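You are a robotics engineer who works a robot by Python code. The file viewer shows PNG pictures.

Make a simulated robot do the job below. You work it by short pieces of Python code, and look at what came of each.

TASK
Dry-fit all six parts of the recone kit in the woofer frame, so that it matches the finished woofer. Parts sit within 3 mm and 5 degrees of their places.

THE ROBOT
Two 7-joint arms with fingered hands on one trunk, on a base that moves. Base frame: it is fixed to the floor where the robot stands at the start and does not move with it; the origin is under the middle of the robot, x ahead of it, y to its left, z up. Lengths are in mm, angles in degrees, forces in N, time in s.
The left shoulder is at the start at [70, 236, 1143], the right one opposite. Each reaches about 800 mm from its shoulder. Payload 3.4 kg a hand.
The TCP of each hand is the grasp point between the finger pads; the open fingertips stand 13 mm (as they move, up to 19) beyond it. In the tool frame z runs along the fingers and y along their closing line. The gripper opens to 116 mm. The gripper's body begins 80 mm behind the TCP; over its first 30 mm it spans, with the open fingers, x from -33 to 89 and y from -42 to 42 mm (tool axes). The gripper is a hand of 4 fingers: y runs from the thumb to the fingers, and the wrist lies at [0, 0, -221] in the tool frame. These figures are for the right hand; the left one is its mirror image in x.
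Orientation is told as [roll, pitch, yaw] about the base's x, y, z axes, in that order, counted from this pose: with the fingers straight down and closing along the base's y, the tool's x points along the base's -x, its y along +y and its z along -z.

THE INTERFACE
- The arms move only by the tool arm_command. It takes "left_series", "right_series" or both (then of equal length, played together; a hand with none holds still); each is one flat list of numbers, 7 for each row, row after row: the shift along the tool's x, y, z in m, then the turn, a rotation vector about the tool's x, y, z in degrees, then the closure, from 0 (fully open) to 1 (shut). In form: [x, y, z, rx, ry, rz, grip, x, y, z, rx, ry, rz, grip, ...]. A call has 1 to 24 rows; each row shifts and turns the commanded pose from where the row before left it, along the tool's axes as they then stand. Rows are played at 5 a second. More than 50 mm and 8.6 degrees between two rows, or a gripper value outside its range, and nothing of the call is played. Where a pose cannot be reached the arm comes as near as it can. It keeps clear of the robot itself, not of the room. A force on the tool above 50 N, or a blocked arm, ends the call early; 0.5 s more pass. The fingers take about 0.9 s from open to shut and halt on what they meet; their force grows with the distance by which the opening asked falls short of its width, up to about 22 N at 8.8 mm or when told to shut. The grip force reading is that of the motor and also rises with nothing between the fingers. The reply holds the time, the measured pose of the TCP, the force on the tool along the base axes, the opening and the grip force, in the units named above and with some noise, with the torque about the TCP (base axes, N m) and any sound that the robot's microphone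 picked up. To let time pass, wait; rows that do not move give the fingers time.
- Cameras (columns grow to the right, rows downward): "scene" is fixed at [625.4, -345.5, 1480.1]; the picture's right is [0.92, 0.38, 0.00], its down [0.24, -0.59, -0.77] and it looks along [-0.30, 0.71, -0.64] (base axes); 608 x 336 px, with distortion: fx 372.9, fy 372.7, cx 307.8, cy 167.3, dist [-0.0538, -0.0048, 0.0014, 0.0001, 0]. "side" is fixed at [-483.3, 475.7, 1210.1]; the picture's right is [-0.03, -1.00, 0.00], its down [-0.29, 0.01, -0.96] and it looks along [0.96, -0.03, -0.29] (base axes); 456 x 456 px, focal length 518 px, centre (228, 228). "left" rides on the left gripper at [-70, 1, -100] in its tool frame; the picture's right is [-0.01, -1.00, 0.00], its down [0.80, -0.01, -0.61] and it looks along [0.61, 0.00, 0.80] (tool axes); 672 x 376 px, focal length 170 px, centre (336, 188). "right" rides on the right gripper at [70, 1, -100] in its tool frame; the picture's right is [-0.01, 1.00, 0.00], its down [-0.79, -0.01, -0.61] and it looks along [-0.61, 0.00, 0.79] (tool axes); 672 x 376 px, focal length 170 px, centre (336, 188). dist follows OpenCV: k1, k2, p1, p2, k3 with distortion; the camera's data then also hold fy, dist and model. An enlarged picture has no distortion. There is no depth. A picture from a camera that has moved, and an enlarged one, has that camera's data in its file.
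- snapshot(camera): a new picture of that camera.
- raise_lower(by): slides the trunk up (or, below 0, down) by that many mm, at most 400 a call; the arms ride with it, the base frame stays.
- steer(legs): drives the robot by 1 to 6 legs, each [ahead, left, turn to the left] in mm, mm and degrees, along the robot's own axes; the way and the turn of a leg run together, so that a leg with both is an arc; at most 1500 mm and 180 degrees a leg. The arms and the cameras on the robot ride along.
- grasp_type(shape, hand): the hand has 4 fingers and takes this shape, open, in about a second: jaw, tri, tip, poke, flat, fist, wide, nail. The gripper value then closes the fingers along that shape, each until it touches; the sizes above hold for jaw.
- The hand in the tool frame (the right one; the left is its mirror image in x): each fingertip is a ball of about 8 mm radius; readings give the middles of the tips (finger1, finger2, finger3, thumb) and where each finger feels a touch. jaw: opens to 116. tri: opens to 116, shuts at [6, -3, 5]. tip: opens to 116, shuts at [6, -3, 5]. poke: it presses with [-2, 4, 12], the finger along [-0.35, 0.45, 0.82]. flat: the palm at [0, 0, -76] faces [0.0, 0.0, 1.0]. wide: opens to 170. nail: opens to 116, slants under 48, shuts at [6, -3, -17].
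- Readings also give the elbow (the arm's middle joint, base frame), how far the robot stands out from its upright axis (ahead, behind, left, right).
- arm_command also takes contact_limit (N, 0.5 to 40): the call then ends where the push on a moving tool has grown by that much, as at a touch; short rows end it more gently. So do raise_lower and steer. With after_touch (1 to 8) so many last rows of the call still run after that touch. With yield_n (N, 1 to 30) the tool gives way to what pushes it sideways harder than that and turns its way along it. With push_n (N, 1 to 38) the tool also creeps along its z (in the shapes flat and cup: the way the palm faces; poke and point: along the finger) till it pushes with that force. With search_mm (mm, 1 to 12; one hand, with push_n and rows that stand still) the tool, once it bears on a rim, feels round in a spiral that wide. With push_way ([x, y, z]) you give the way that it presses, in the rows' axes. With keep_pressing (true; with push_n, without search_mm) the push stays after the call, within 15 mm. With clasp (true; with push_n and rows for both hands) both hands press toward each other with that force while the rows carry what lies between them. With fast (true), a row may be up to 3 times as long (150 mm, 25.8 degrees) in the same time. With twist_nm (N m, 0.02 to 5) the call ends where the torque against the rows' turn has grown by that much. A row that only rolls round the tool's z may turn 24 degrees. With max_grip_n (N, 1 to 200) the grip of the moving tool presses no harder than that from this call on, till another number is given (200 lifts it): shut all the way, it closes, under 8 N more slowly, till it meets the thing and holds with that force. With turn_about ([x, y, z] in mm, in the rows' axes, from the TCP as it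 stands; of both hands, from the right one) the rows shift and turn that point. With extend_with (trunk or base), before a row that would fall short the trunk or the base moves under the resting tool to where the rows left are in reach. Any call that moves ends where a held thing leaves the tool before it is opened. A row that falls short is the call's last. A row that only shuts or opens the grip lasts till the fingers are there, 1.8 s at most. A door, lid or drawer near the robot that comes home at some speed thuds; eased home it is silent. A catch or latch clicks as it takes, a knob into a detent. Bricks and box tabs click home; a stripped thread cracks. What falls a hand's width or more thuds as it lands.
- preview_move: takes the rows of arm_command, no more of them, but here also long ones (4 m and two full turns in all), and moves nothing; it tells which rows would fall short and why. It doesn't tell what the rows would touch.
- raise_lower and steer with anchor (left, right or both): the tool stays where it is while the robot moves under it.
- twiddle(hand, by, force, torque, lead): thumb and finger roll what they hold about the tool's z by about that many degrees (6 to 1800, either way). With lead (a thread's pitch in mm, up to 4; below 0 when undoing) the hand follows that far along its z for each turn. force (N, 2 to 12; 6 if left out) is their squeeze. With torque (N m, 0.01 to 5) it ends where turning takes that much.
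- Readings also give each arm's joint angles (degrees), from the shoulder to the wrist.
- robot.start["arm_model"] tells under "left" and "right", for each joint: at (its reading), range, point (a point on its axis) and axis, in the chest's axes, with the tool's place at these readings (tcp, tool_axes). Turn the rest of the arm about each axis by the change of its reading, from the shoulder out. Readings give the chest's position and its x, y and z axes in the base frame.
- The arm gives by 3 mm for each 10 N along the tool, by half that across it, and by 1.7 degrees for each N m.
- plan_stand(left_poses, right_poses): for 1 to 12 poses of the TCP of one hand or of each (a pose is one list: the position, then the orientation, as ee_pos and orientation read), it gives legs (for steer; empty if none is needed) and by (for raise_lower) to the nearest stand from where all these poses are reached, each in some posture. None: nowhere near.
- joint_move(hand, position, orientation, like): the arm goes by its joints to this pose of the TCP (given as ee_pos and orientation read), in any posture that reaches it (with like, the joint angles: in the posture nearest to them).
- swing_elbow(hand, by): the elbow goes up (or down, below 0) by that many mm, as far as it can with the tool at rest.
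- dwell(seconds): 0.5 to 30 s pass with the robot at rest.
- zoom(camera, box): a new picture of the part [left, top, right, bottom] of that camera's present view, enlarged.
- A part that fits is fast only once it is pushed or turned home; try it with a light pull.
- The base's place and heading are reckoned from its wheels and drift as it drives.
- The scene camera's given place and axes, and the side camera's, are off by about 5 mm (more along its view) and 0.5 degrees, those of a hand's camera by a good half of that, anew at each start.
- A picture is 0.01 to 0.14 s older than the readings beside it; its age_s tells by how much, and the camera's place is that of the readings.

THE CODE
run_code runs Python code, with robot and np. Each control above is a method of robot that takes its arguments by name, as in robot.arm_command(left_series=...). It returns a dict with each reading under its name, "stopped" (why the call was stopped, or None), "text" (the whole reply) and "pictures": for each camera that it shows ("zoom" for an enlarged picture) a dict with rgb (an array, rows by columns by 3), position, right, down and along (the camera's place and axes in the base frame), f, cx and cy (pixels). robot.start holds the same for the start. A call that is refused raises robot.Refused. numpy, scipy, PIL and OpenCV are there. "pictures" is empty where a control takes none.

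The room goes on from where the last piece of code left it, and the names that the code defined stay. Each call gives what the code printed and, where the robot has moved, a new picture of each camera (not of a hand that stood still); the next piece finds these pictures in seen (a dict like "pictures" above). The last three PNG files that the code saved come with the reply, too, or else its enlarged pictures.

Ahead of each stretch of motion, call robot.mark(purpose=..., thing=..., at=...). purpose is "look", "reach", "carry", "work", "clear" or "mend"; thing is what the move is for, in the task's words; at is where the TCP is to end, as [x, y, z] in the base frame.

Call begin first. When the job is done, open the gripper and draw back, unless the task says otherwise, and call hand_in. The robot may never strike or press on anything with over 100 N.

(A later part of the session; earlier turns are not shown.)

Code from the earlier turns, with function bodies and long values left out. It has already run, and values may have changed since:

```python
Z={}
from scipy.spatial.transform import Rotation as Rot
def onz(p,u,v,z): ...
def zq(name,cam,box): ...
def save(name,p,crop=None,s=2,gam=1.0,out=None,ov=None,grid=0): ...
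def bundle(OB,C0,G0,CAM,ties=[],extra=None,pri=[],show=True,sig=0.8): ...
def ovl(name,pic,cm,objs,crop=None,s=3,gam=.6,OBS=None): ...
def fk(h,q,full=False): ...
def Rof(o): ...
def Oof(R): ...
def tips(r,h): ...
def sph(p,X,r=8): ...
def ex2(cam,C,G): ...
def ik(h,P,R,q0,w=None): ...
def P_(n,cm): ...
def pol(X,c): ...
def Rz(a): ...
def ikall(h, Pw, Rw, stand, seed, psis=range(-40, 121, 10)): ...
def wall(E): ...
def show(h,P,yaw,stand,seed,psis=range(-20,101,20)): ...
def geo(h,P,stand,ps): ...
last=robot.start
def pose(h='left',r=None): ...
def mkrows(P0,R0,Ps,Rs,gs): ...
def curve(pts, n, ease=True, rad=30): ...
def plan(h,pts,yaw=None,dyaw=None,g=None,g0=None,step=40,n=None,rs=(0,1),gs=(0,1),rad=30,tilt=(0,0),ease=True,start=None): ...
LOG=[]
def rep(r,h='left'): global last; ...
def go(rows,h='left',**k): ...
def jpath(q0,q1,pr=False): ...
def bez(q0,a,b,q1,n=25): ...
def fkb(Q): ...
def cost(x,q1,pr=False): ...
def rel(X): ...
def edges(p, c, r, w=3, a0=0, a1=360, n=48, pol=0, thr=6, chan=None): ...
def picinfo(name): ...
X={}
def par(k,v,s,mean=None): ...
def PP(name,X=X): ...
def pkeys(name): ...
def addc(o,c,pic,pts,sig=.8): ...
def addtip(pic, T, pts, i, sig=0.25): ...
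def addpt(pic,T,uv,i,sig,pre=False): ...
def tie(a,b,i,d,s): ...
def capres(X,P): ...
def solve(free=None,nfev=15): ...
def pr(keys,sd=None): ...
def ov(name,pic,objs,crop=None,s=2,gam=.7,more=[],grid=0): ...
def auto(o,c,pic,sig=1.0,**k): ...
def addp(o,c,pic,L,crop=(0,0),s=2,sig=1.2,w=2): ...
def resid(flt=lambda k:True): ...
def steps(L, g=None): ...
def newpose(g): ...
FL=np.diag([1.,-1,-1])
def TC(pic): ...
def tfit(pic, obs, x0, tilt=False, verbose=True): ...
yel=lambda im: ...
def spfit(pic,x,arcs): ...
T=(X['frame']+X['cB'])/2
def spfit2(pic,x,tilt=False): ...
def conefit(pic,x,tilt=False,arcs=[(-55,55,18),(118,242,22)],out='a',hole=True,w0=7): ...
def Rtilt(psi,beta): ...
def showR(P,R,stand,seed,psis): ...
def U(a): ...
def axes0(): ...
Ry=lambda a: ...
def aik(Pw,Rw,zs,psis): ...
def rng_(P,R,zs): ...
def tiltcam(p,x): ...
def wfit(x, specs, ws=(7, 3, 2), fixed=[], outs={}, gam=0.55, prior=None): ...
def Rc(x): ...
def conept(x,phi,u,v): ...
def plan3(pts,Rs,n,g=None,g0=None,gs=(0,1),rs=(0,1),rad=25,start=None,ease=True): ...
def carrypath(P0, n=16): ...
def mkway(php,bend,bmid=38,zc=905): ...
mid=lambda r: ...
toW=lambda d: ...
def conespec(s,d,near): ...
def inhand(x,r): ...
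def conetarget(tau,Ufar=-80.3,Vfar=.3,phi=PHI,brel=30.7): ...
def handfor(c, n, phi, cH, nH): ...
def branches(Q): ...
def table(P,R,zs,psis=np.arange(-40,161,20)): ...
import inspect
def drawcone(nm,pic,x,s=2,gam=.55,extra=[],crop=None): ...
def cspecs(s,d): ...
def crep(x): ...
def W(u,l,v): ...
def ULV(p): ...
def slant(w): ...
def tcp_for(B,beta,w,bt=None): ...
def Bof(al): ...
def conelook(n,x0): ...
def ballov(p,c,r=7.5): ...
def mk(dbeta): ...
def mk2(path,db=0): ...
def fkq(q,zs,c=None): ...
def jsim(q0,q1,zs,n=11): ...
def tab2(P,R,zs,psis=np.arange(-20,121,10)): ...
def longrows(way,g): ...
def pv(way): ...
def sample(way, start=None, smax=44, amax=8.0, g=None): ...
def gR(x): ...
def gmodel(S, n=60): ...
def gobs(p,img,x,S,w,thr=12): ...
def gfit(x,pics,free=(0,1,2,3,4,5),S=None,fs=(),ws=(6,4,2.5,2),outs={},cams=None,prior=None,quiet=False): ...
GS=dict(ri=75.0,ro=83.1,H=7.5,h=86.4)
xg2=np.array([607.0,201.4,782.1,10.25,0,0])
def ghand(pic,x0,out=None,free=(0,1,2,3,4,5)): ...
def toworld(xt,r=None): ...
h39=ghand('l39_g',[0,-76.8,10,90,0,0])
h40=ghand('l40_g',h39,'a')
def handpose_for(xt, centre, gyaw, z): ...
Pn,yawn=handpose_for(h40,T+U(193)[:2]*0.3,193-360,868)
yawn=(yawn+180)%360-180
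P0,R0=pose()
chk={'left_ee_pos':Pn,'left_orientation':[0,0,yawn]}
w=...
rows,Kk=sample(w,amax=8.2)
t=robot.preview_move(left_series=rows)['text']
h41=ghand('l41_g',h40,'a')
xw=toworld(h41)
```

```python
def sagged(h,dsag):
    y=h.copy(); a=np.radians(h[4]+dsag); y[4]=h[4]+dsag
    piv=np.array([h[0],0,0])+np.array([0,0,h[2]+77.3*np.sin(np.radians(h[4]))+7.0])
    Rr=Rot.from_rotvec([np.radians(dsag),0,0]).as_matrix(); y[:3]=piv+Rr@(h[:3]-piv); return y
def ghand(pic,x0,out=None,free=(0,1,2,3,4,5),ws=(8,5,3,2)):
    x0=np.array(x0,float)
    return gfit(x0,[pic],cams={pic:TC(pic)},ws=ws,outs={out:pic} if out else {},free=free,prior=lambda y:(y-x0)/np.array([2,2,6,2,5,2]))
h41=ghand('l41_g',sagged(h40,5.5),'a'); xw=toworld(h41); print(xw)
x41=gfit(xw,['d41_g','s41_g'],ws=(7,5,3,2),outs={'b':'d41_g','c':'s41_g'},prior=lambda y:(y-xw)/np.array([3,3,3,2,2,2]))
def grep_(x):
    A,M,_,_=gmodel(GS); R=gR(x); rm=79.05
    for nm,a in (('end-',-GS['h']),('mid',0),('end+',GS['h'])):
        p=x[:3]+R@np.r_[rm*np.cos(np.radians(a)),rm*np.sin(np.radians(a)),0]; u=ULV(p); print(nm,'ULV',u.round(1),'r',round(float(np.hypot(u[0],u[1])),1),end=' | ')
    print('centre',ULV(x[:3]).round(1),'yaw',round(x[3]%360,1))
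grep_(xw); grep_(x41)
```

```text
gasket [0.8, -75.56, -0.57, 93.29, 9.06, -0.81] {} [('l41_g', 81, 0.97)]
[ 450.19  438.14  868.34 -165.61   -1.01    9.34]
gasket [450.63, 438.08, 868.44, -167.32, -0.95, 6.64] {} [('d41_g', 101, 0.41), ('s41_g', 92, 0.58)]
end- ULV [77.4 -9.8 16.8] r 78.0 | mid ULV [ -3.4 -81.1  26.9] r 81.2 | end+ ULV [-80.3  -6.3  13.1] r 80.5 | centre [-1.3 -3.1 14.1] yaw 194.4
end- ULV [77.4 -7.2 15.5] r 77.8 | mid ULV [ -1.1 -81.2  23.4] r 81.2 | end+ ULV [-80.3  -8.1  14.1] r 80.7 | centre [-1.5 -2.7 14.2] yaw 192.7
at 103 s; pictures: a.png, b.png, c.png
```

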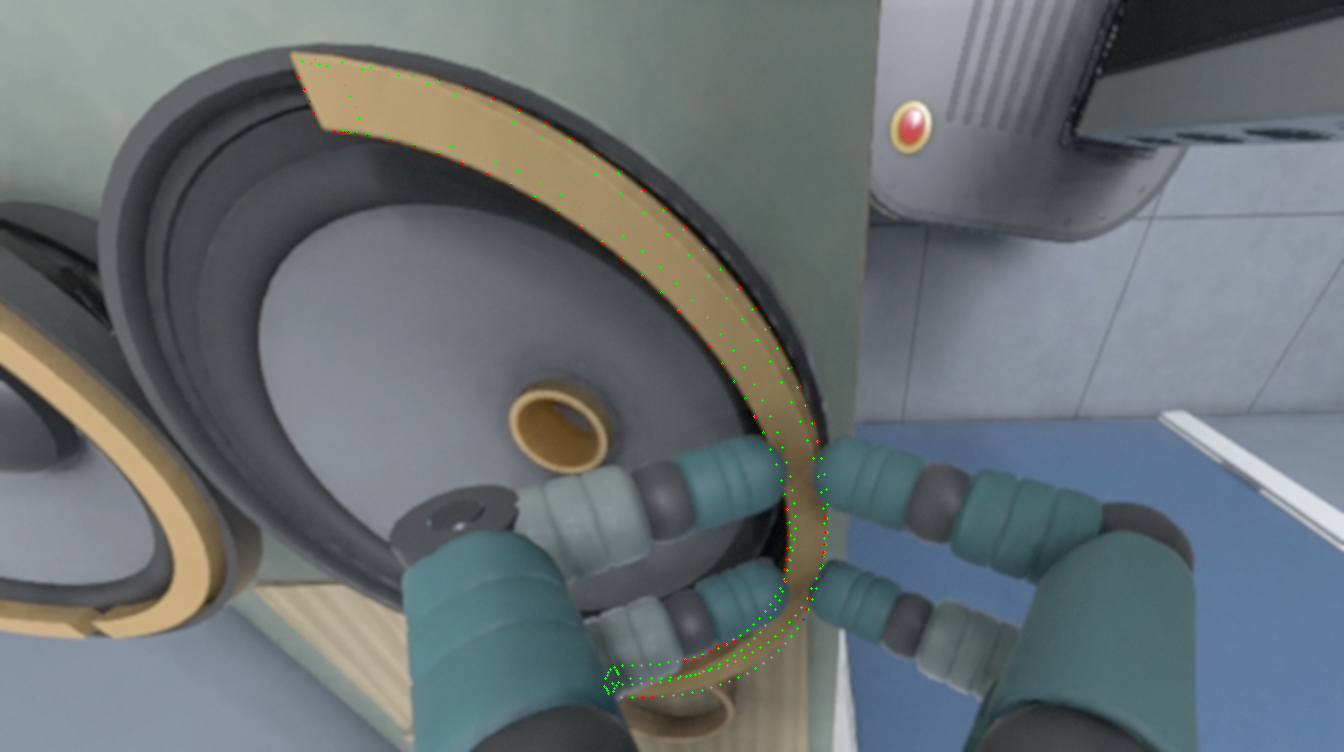

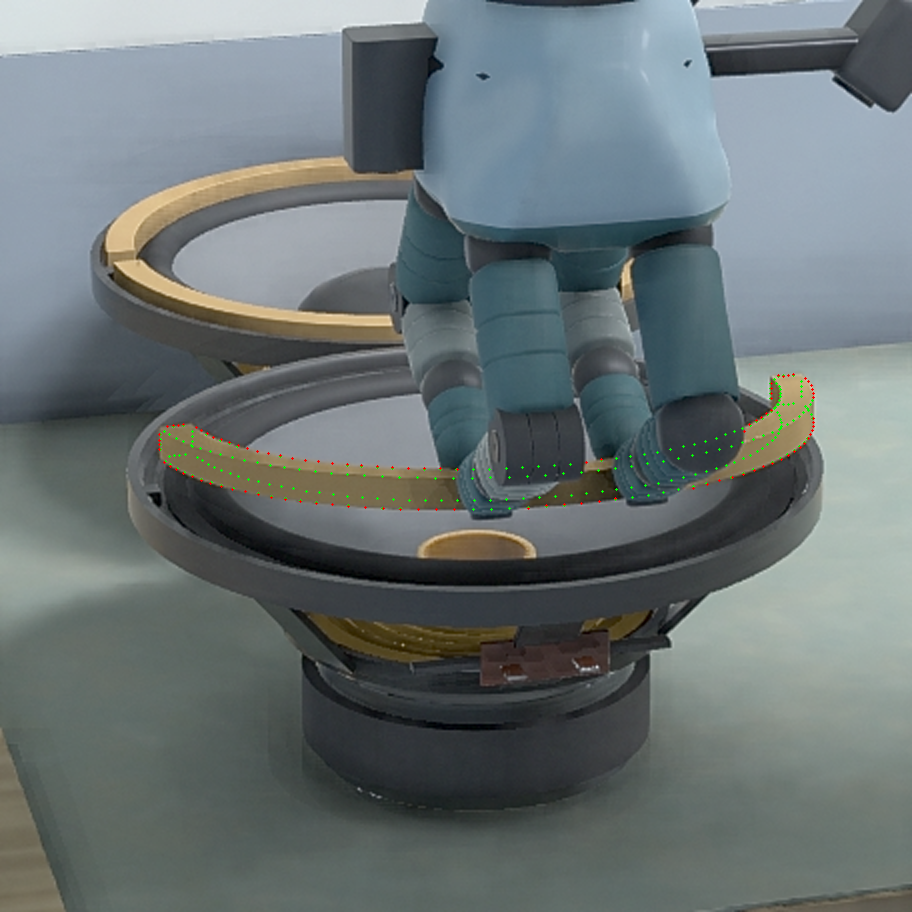

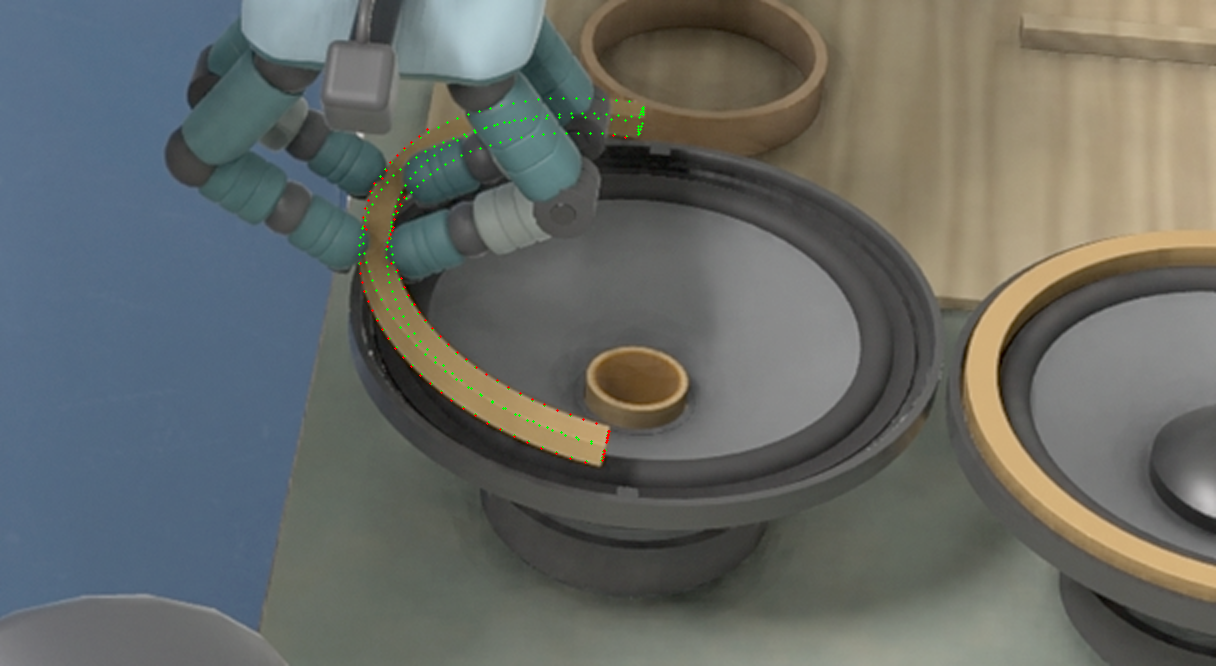

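```python
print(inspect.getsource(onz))
p=PP('s41_g')
for nm,uv in (('far lug',[(617,489),(638,489.5)]),('near lug',[(650,152),(670,153)])):
    print(nm,[ULV(onz(p,np.array(u)/2.,858.8)).round(1) for u in uv])
p=PP('s33_cone')
for nm,uv in (('far lug',[(565,407),(586,407.5)]),('near lug',[(600,48),(621,48.5)])):
    print(nm,[ULV(onz(p,np.array(u)/2.,858.8)).round(1) for u in uv])
p=PP('d33_lugF'); print([ULV(onz(p,np.array(u)/2.,858.8)).round(1) for u in [(524,328),(554,360)]])
p=PP('d33_lugN'); print([ULV(onz(p,np.array(u)/2.,858.8)).round(1) for u in [(288,383),(302,420)]])
```

```text
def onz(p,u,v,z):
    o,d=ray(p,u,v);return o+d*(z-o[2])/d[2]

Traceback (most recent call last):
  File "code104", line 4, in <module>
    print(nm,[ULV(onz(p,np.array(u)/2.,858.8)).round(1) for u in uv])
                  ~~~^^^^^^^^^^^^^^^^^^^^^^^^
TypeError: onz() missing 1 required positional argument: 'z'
at 103 s; pictures: none, as the robot has not moved
```

```python
def oz(pic,uv,z=858.8): return [ULV(onz(PP(pic),u/2.,v/2.,z)).round(1).tolist() for u,v in uv]
print(oz('s41_g',[(617,489),(638,489.5),(650,152),(670,153)]))
print(oz('s33_cone',[(565,407),(586,407.5),(600,48),(621,48.5)]))
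print(oz('d33_lugF',[(524,328),(554,360)]),oz('d33_lugN',[(288,383),(302,420)]))
```

```text
[[-82.5, -3.3, 4.6], [-81.8, 2.5, 4.6], [82.0, -2.9, 4.6], [82.5, 3.4, 4.6]]
[[-82.3, -3.2, 4.6], [-81.7, 2.2, 4.6], [80.8, -2.8, 4.6], [81.5, 3.3, 4.6]]
[[-81.3, 2.0, 4.6], [-81.2, -3.8, 4.6]] [[80.7, 3.0, 4.6], [81.0, -3.2, 4.6]]
at 103 s; pictures: none, as the robot has not moved
```

```python
d=[W(1.0,.8,-3.5),W(.2,.3,-4.5),W(0,0,-4.5),W(0,0,-3.3),W(0,0,-2.2)]
r42=go(steps([list(v) for v in d]),contact_limit=3)
zq('l42_g','left',[100,0,480,280]); newpose('l42'); zq('d42_g','side',[165,215,285,335]); zq('s42_g','scene',[305,125,400,198])
x0=x41+np.r_[W(1.2,1.5,-14),0,0.5,-2.5]
x42=gfit(x0,['d42_g','s42_g'],ws=(7,5,3,2),outs={'b':'d42_g','c':'s42_g'},prior=lambda y:(y-x0)/np.array([3,3,3,2,2,2])); grep_(x42)
save('a',Z['l42_g'],None,2,.7)
```

```text
t 104.5 stopped None | pos [378.2, 425.7, 851.2] [-0.3, -0.1, -78.7] F [-0.4, 0.3, 0.8] T [0.01, -0.02, -0.02] w 6.0 gf 3.5
   tips [[-19.6, 11.1, -18.3], [18.9, 10.1, -19.2], [19.3, -10.3, -17.9], [-18.6, -10.1, -17.5]] q [42.3, 70.5, -91.2, 128.9, -133.8, 66.6, -105.5] elbow [236.3, 659.2, 1212.0] wall 171 chest [131.3, 163.3, 1299.7]
    ['left_touch: [[-20.4, 5.4, -15.3], [20.2, 5.2, -17.9], [16.9, -4.0, -16.8], [-17.0, -3.7, -15.7]]', "left joints allow a turn about the tool's z of: [70.0, -320.0]"]
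gasket [453.43, 440.85, 856.38, -167.67, 0.5, 2.29] {} [('d42_g', 96, 0.42), ('s42_g', 98, 0.55)]
end- ULV [79.5 -3.4  3.7] r 79.6 | mid ULV [  1.5 -78.4   5.1] r 78.4 | end+ ULV [-78.2  -5.3   1. ] r 78.4 | centre [0.6 0.6 2.2] yaw 192.3
at 105 s; pictures: scene, left, side, b.png, c.png, a.png
```

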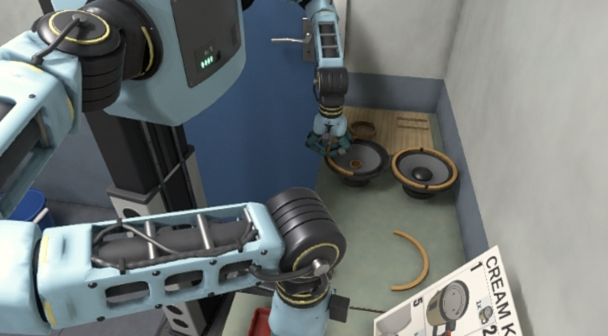

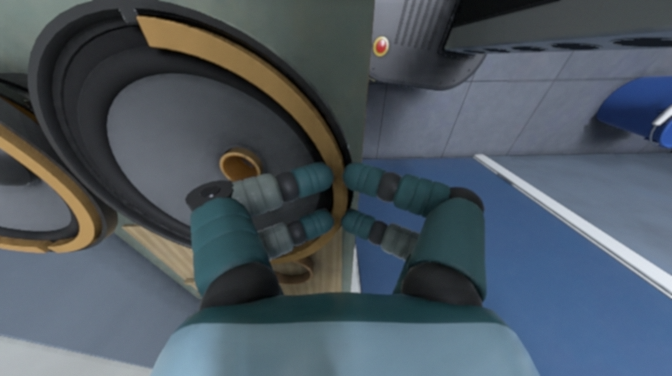

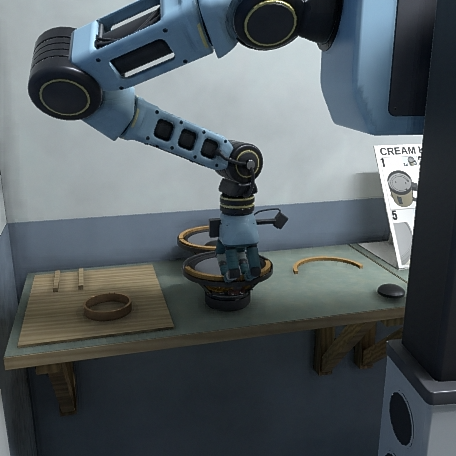

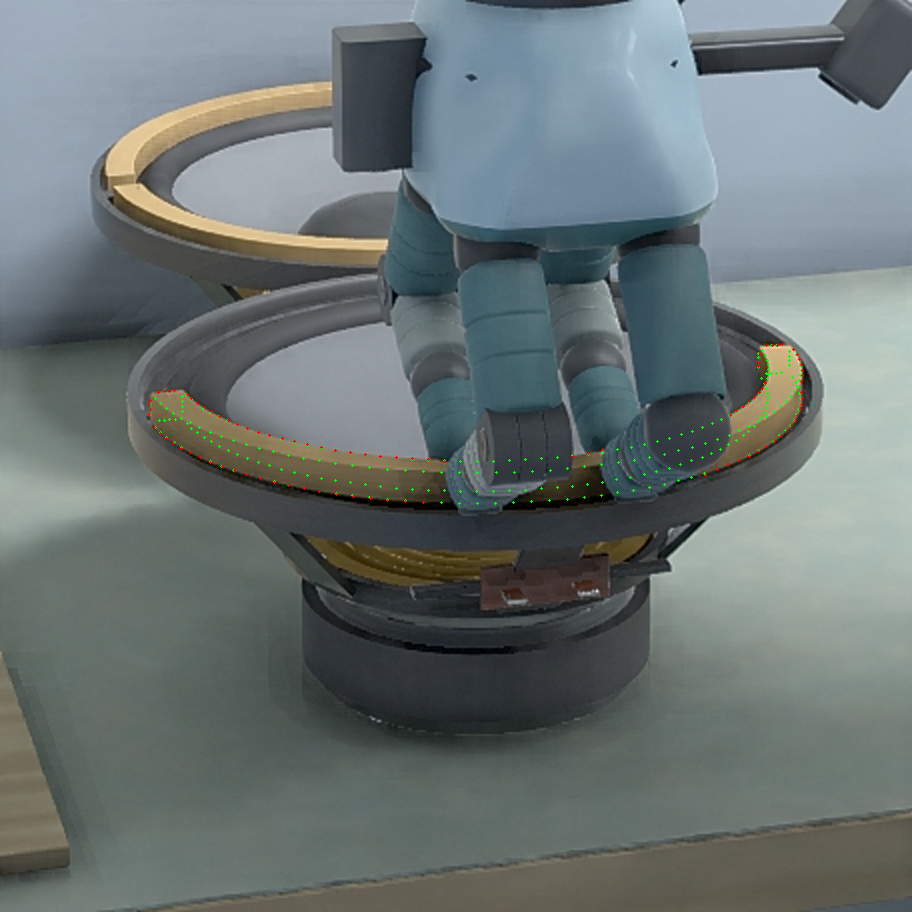

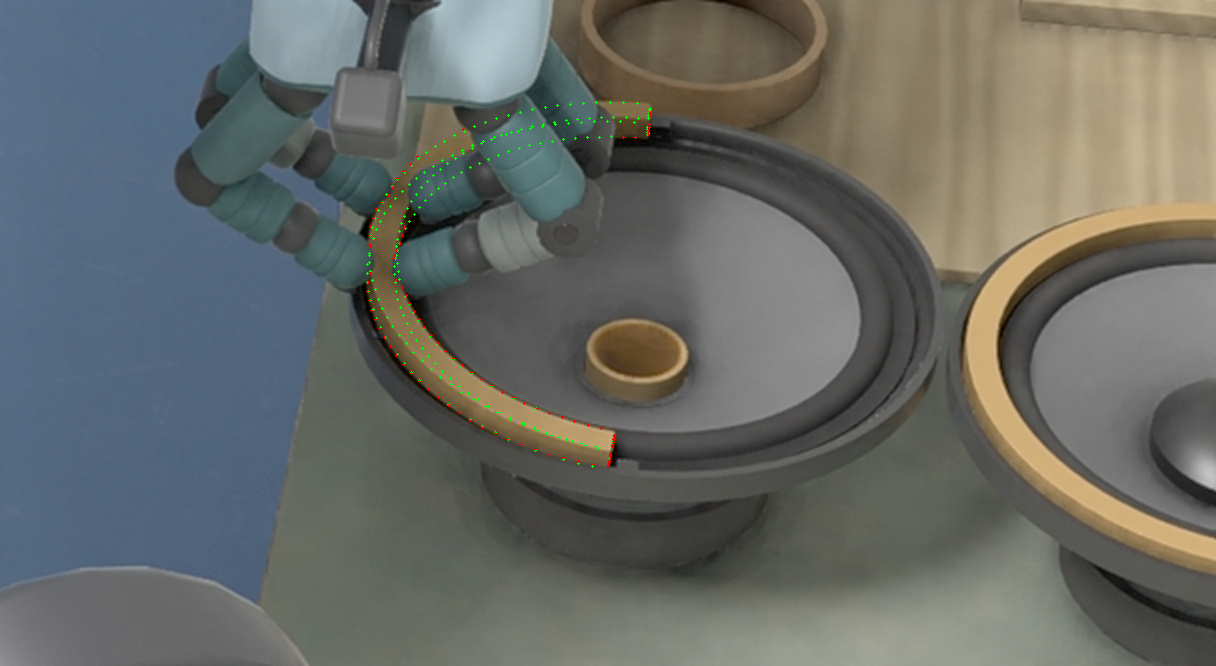

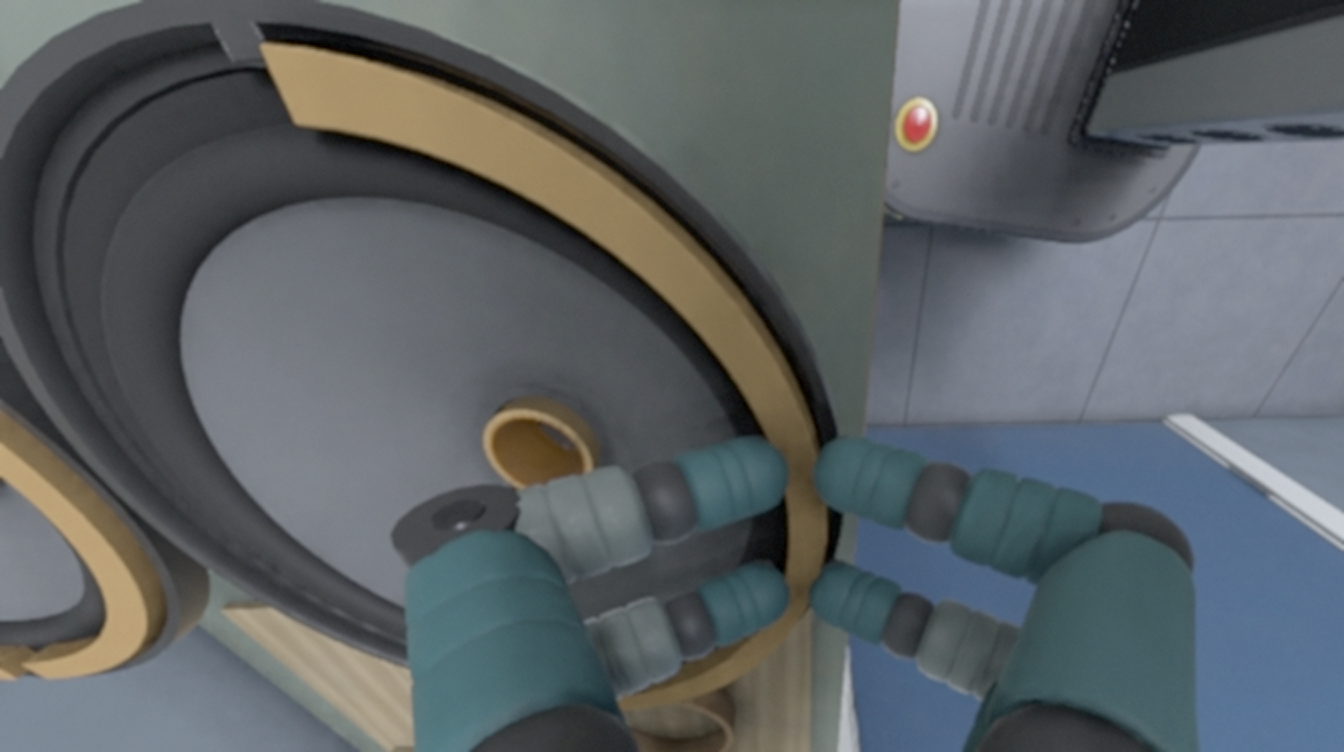

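```python
zq('s42_end','scene',[350,133,366,145]); zq('d42_end','side',[178,258,204,284]); zq('l42_end','left',[130,0,190,50])
save('a',Z['s42_end'],None,2,.5); save('b',Z['d42_end'],None,2,.5); save('c',Z['l42_end'],None,2,.5)
```

```text
at 105 s; pictures: a.png, b.png, c.png
```

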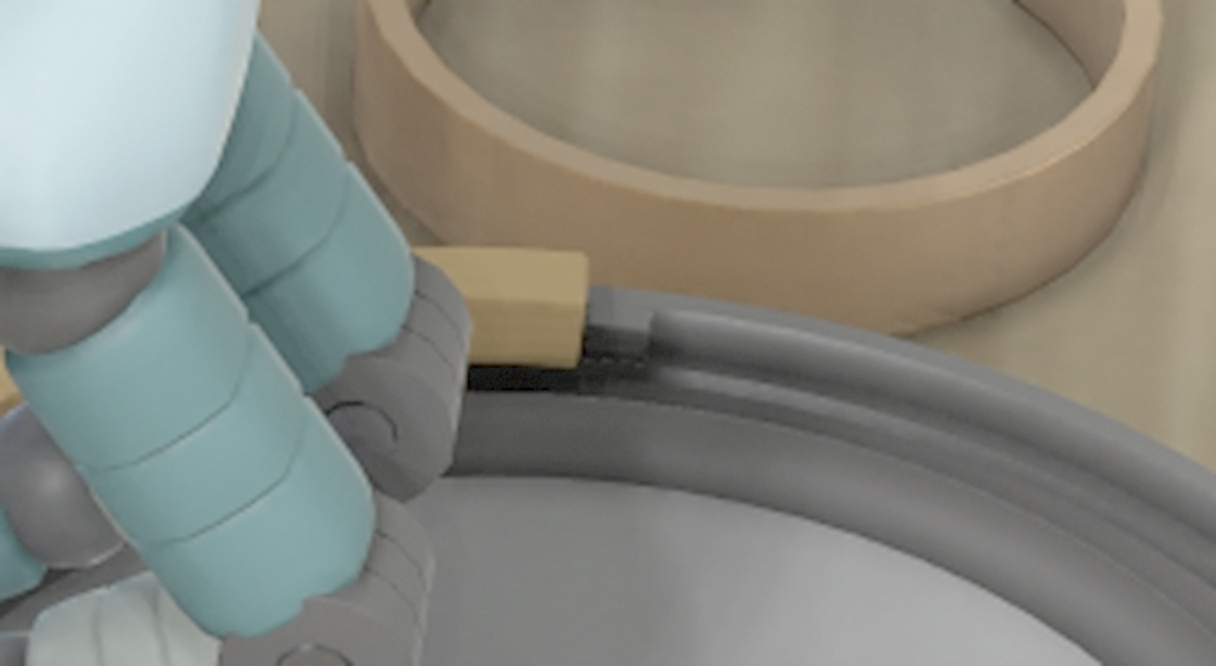

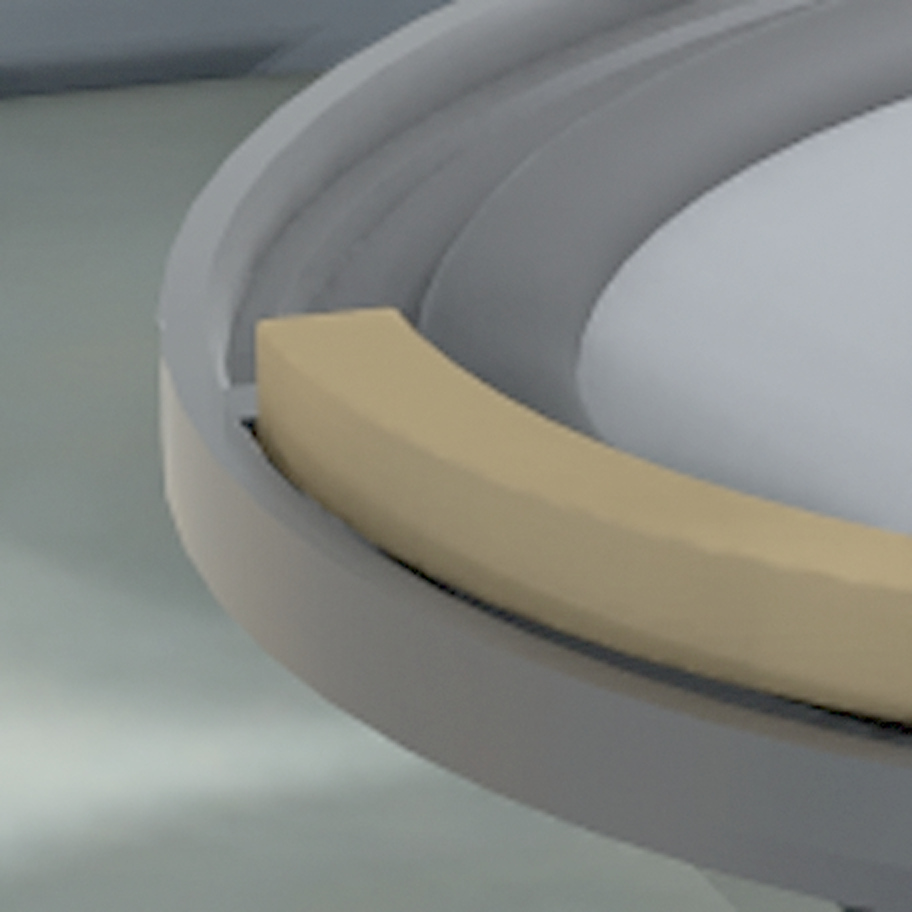

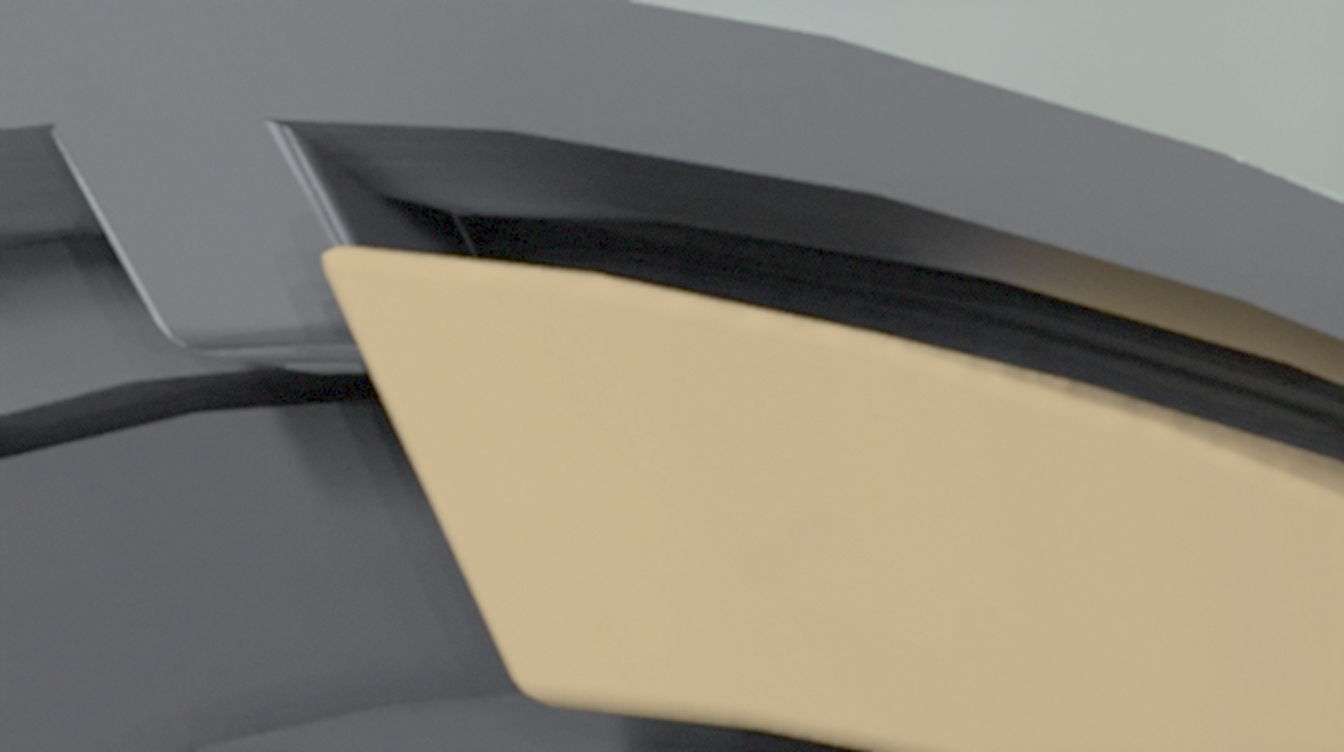

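```python
P0,R0=pose(); R1=Rz(0.5)@R0; P1=P0+W(-1.2,-0.9,-0.3)
rows=mkrows(P0,R0,[P1,P1],[R1,R1],[1,1])
r43=go(rows)
zq('d43_g','side',[165,215,285,335]); zq('s43_g','scene',[305,125,400,198])
x43=gfit(x42,['d43_g','s43_g'],ws=(6,4,3,2),prior=lambda y:(y-x42)/np.array([3,3,3,2,2,2])); grep_(x43)
zq('s43_end','scene',[350,133,366,145]); save('a',Z['s43_end'],None,2,.5)
```

```text
t 105.1 stopped None | pos [376.2, 423.9, 851.3] [-0.4, 0.1, -78.2] F [-0.1, -0.2, 0.1] T [-0.02, 0.02, 0.01] w 6.0 gf 3.7
   tips [[-19.6, 11.1, -18.3], [18.9, 10.1, -19.2], [19.3, -10.3, -17.9], [-18.6, -10.1, -17.5]] q [42.2, 70.3, -91.2, 128.9, -134.0, 66.7, -104.8] elbow [238.2, 657.5, 1209.9] wall 173 chest [131.4, 163.2, 1299.7]
    ['left_touch: [[-19.9, 5.3, -15.7], [19.9, 5.2, -17.7], [17.4, -4.1, -17.6], [-16.5, -3.9, -16.3]]', "left joints allow a turn about the tool's z of: [70.0, -320.0]"]
gasket [452.64, 440.0, 856.42, -167.23, 0.51, 2.06] {} [('d43_g', 91, 0.4), ('s43_g', 95, 0.65)]
end- ULV [78.8 -5.   3.7] r 79.0 | mid ULV [  0.2 -79.3   4.8] r 79.3 | end+ ULV [-78.9  -5.6   1.1] r 79.1 | centre [-0.1 -0.3  2.2] yaw 192.8
at 105 s; pictures: scene, side, a.png
```

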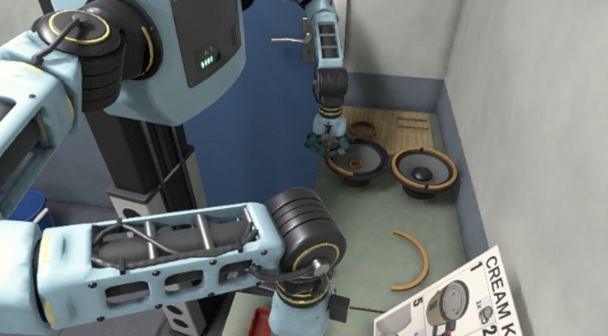

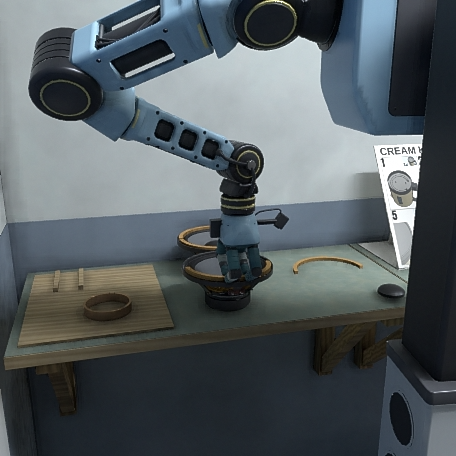

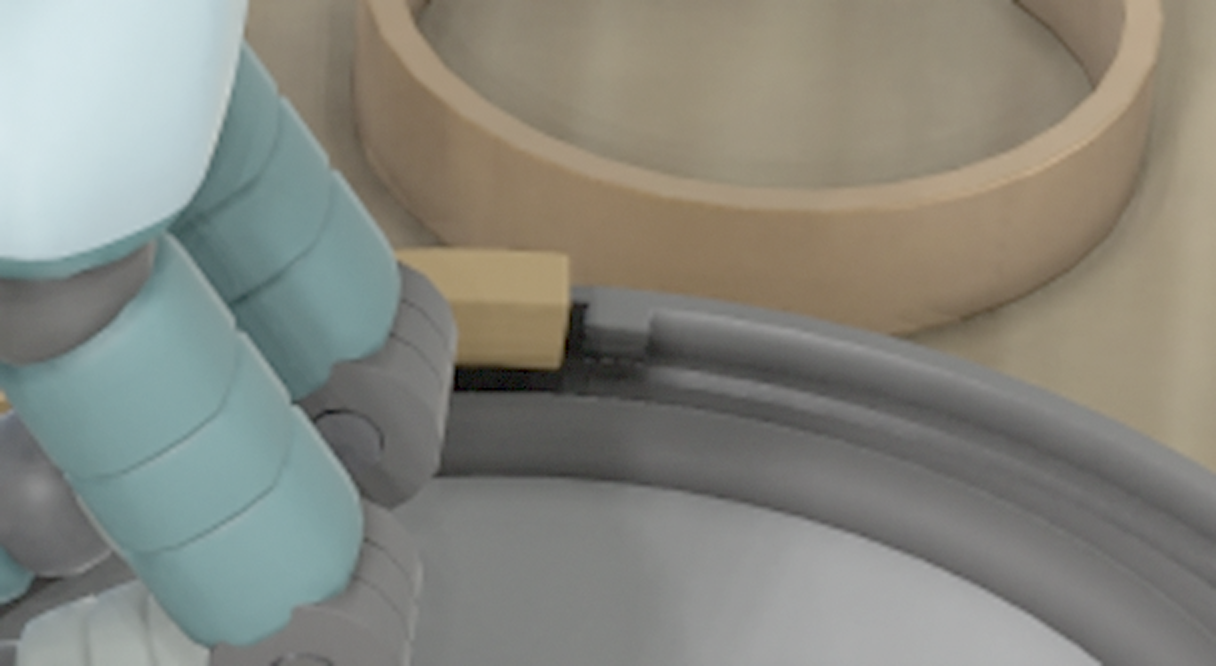

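```python
P0,R0=pose()
robot.mark(purpose='clear',thing='gasket half',at=[float(v) for v in P0+[0,0,25]])
r44=go(steps([[0,0,0]],g=0.85))
zq('d44_g','side',[165,215,285,335]); zq('s44_g','scene',[305,125,400,198]); zq('l44_g','left',[60,0,440,280]); newpose('l44')
x0=np.r_[x43[:2],854.7,x43[3],0,0]
x44=gfit(x0,['d44_g','s44_g'],ws=(7,5,3,2),prior=lambda y:(y-x0)/np.array([3,3,3,2,2,2]),outs={'b':'d44_g','c':'s44_g'}); grep_(x44)
save('a',Z['l44_g'],None,2,.7)
```

```text
t 106.1 stopped None | pos [376.1, 423.8, 851.2] [-0.4, 0.1, -78.3] F [0.3, 0.1, -0.3] T [0.0, -0.01, 0.0] w 17.1 gf 0.2
   tips [[-19.7, 15.7, -17.8], [18.8, 15.6, -18.0], [19.3, -16.1, -18.4], [-18.7, -17.3, -18.1]] q [42.2, 70.3, -91.2, 128.9, -134.0, 66.7, -104.7] elbow [234.7, 658.3, 1211.6] wall 172 chest [131.3, 163.2, 1299.7]
    ['left_mean force: [-0.11, 0.24, 0.09]', "left joints allow a turn about the tool's z of: [70.0, -320.0]"]
gasket [453.0, 439.52, 854.88, -167.26, -0.39, 1.71] {} [('d44_g', 68, 0.94), ('s44_g', 94, 0.91)]
end- ULV [78.3 -4.7  0.8] r 78.5 | mid ULV [ -0.2 -79.1   3.1] r 79.1 | end+ ULV [-79.5  -5.4   0.8] r 79.7 | centre [-0.6 -0.1  0.7] yaw 192.7
at 106 s; pictures: scene, left, side, b.png, c.png, a.png
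```

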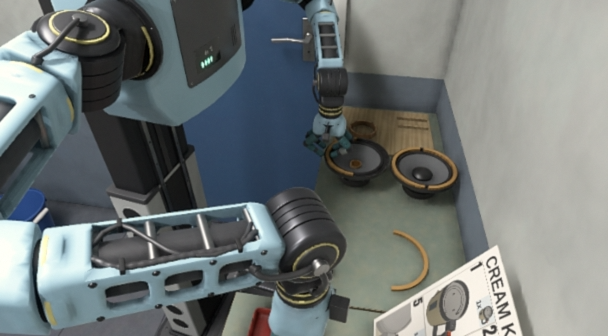

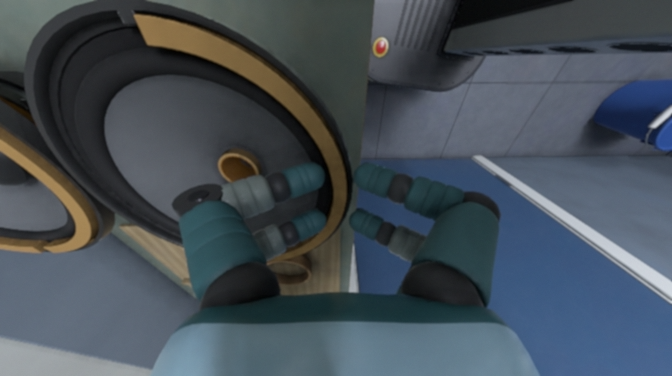

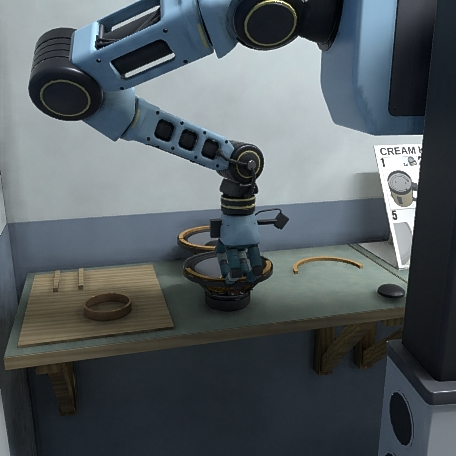

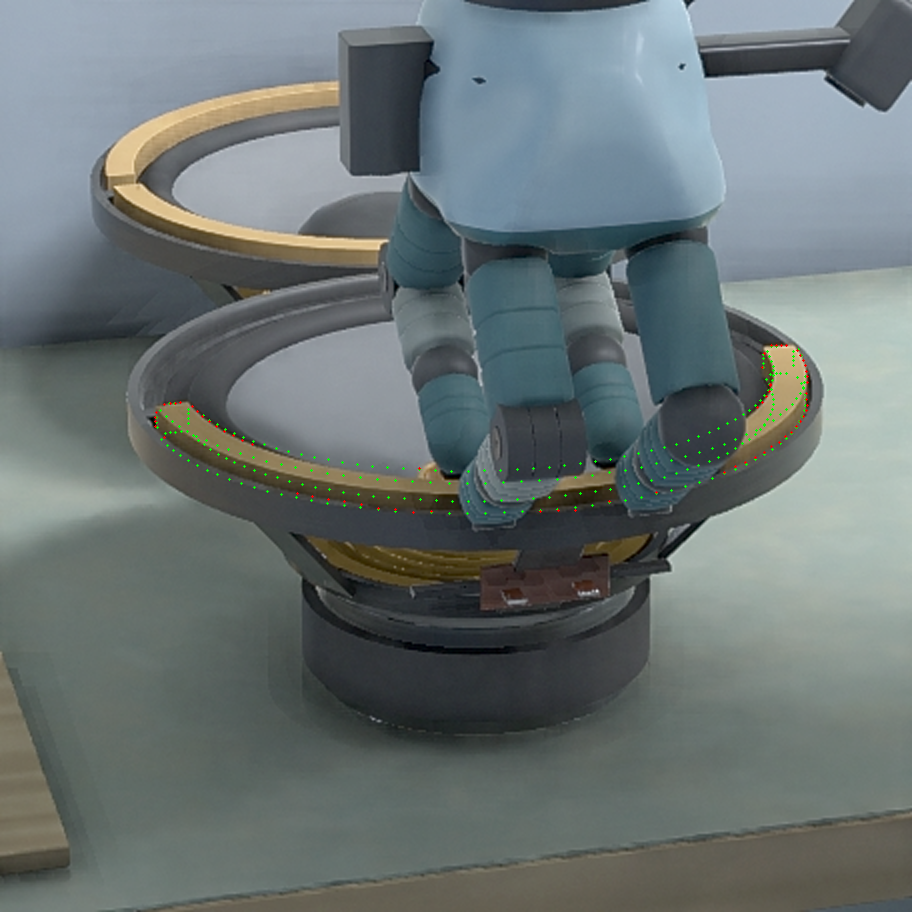

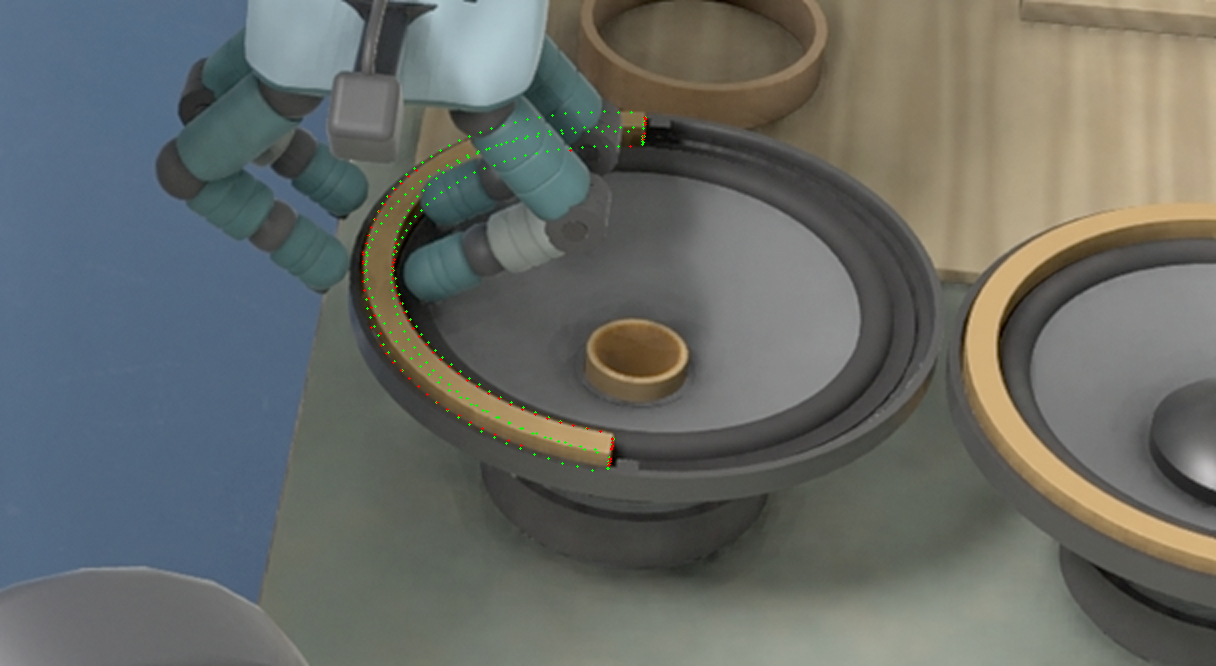

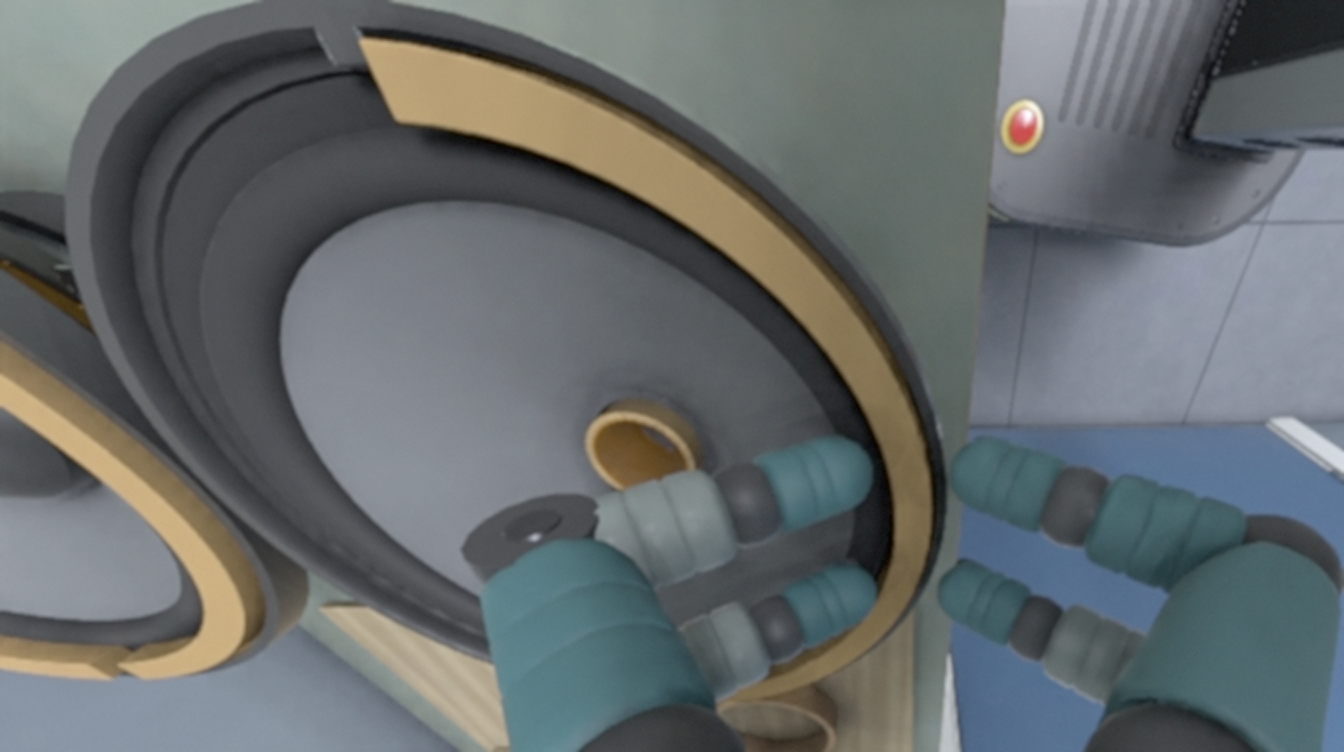

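```python
for r in LOG[::3]+[last]: print(r['time'],r['right_ee_pos'],r['chest position'][2],r['right_elbow'])
S_=robot.snapshot(camera='scene')['pictures']['scene']; D_=robot.snapshot(camera='side')['pictures']['side']; Z['s44_all']=S_; Z['d44_all']=D_
save('a',S_,[440,220,560,336],6,.8,grid=10); save('b',D_,[350,130,430,290],5,.8,grid=10)
G2=np.r_[xg2[:2],0]+U(xg2[3])*76.8; FA=np.r_[T,0]+U(12.8)*76.8
for zs in (1200,1185,1170,1150):
    print(zs)
    for nm,p in (('g2',G2+[0,0,770]),('far',FA+[0,0,851]),('far up',FA+[0,0,890]),('cap',np.r_[X['cap'],785]),('centre',np.r_[T,890])):
        print('  ',nm,rng_(p,Rof([0,0,-79]),zs))
```

```text
5.7 [380.1, -330.2, 899.5] 1143.2 [124.9, -502.8, 1133.3]
14.1 [535.0, -135.5, 899.5] 1140.1 [297.3, -330.2, 1132.0]
22.7 [535.5, -136.1, 899.5] 1139.7 [297.3, -330.2, 1132.0]
29.6 [534.3, -133.8, 900.2] 1141.1 [297.3, -330.2, 1132.0]
35.6 [535.7, -135.8, 898.7] 1139.8 [297.3, -330.2, 1132.0]
43.0 [535.0, -136.1, 898.7] 1140.2 [297.3, -330.2, 1132.0]
47.8 [533.8, -134.8, 978.5] 1220.9 [297.2, -329.6, 1213.7]
54.0 [534.0, -135.2, 979.9] 1220.4 [296.1, -329.7, 1212.4]
57.0 [534.1, -135.1, 980.0] 1222.0 [296.1, -329.7, 1212.4]
64.9 [534.1, -135.0, 980.0] 1227.9 [299.5, -333.0, 1218.2]
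71.4 [535.2, -134.2, 979.2] 1292.8 [303.6, -327.3, 1267.3]
78.0 [535.0, -134.5, 954.1] 1268.4 [303.0, -325.6, 1242.4]
83.4 [535.0, -134.6, 954.0] 1267.0 [304.5, -325.9, 1241.0]
90.1 [534.2, -135.5, 983.3] 1298.5 [304.5, -329.3, 1274.4]
93.9 [534.2, -135.8, 983.3] 1298.5 [304.5, -329.3, 1274.4]
97.8 [533.2, -136.5, 982.8] 1298.5 [304.5, -329.3, 1274.4]
105.1 [534.3, -135.0, 983.5] 1299.7 [305.0, -326.5, 1275.7]
106.1 [534.3, -135.0, 983.5] 1299.7 [305.0, -326.5, 1275.7]
1200
   g2 d577 ok psi [-50, -40, -30, -20, -10, 0, 10, 20, 30, 40] best -10 [67, -11, -90, 24, -104, 71, -137]
   far d376 ok psi [-40, -30, -20, -10, 0, 10, 20] best 0 [67, 63, -87, 111, -106, 78, -125]
   far up d364 ok psi [-30, -20, -10, 0, 10, 20] best 0 [74, 65, -88, 114, -101, 81, -124]
   cap d458 ok psi [-60, -50, -40, -30, -20, -10, 0, 10, 20, 30] best -30 [52, 3, -88, 87, -128, 89, -90]
   centre d290 ok psi [-30, -20, -10, 0, 10] best -20 [21, 64, -35, 132, -116, 97, -121]
1185
   g2 d571 ok psi [-60, -50, -40, -30, -20, -10, 0, 10, 20, 30, 40] best -10 [68, -7, -89, 31, -105, 73, -134]
   far d371 ok psi [-30, -20, -10, 0, 10, 20] best 0 [70, 64, -87, 112, -104, 79, -124]
   far up d361 ok psi [-30, -20, -10, 0, 10, 20] best 0 [76, 65, -88, 115, -100, 83, -124]
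   cap d451 ok psi [-60, -50, -40, -30, -20, -10, 0, 10, 20, 30, 40] best -20 [60, 3, -94, 89, -120, 85, -85]
   centre d286 ok psi [-20, -10, 0, 10] best -20 [23, 64, -35, 132, -113, 99, -121]
1170
   g2 d566 ok psi [-60, -50, -40, -30, -20, -10, 0, 10, 20, 30, 40] best -10 [69, -5, -89, 36, -105, 75, -131]
   far d366 ok psi [-30, -20, -10, 0, 10, 20] best 0 [72, 65, -87, 113, -102, 81, -124]
   far up d358 ok psi [-20, -10, 0, 10, 20] best 0 [79, 66, -88, 115, -98, 84, -124]
   cap d446 ok psi [-60, -50, -40, -30, -20, -10, 0, 10, 20, 30, 40] best -20 [61, 3, -92, 91, -119, 87, -85]
   centre d283 ok psi [-20, -10, 0, 10] best -20 [25, 65, -34, 133, -111, 101, -120]
1150
   g2 d560 ok psi [-60, -50, -40, -30, -20, -10, 0, 10, 20, 30, 40] best -10 [71, -2, -88, 41, -105, 78, -129]
   far d362 ok psi [-30, -20, -10, 0, 10, 20] best 0 [75, 65, -88, 114, -100, 82, -124]
   far up d355 ok psi [-20, -10, 0, 10, 20] best 0 [82, 66, -89, 116, -95, 86, -124]
   cap d439 ok psi [-50, -40, -30, -20, -10, 0, 10, 20, 30, 40] best -20 [63, 4, -91, 93, -117, 89, -84]
   centre d279 ok psi [-20, -10, 0, 10] best -20 [29, 65, -33, 134, -107, 103, -119]
at 106 s; pictures: a.png, b.png
```

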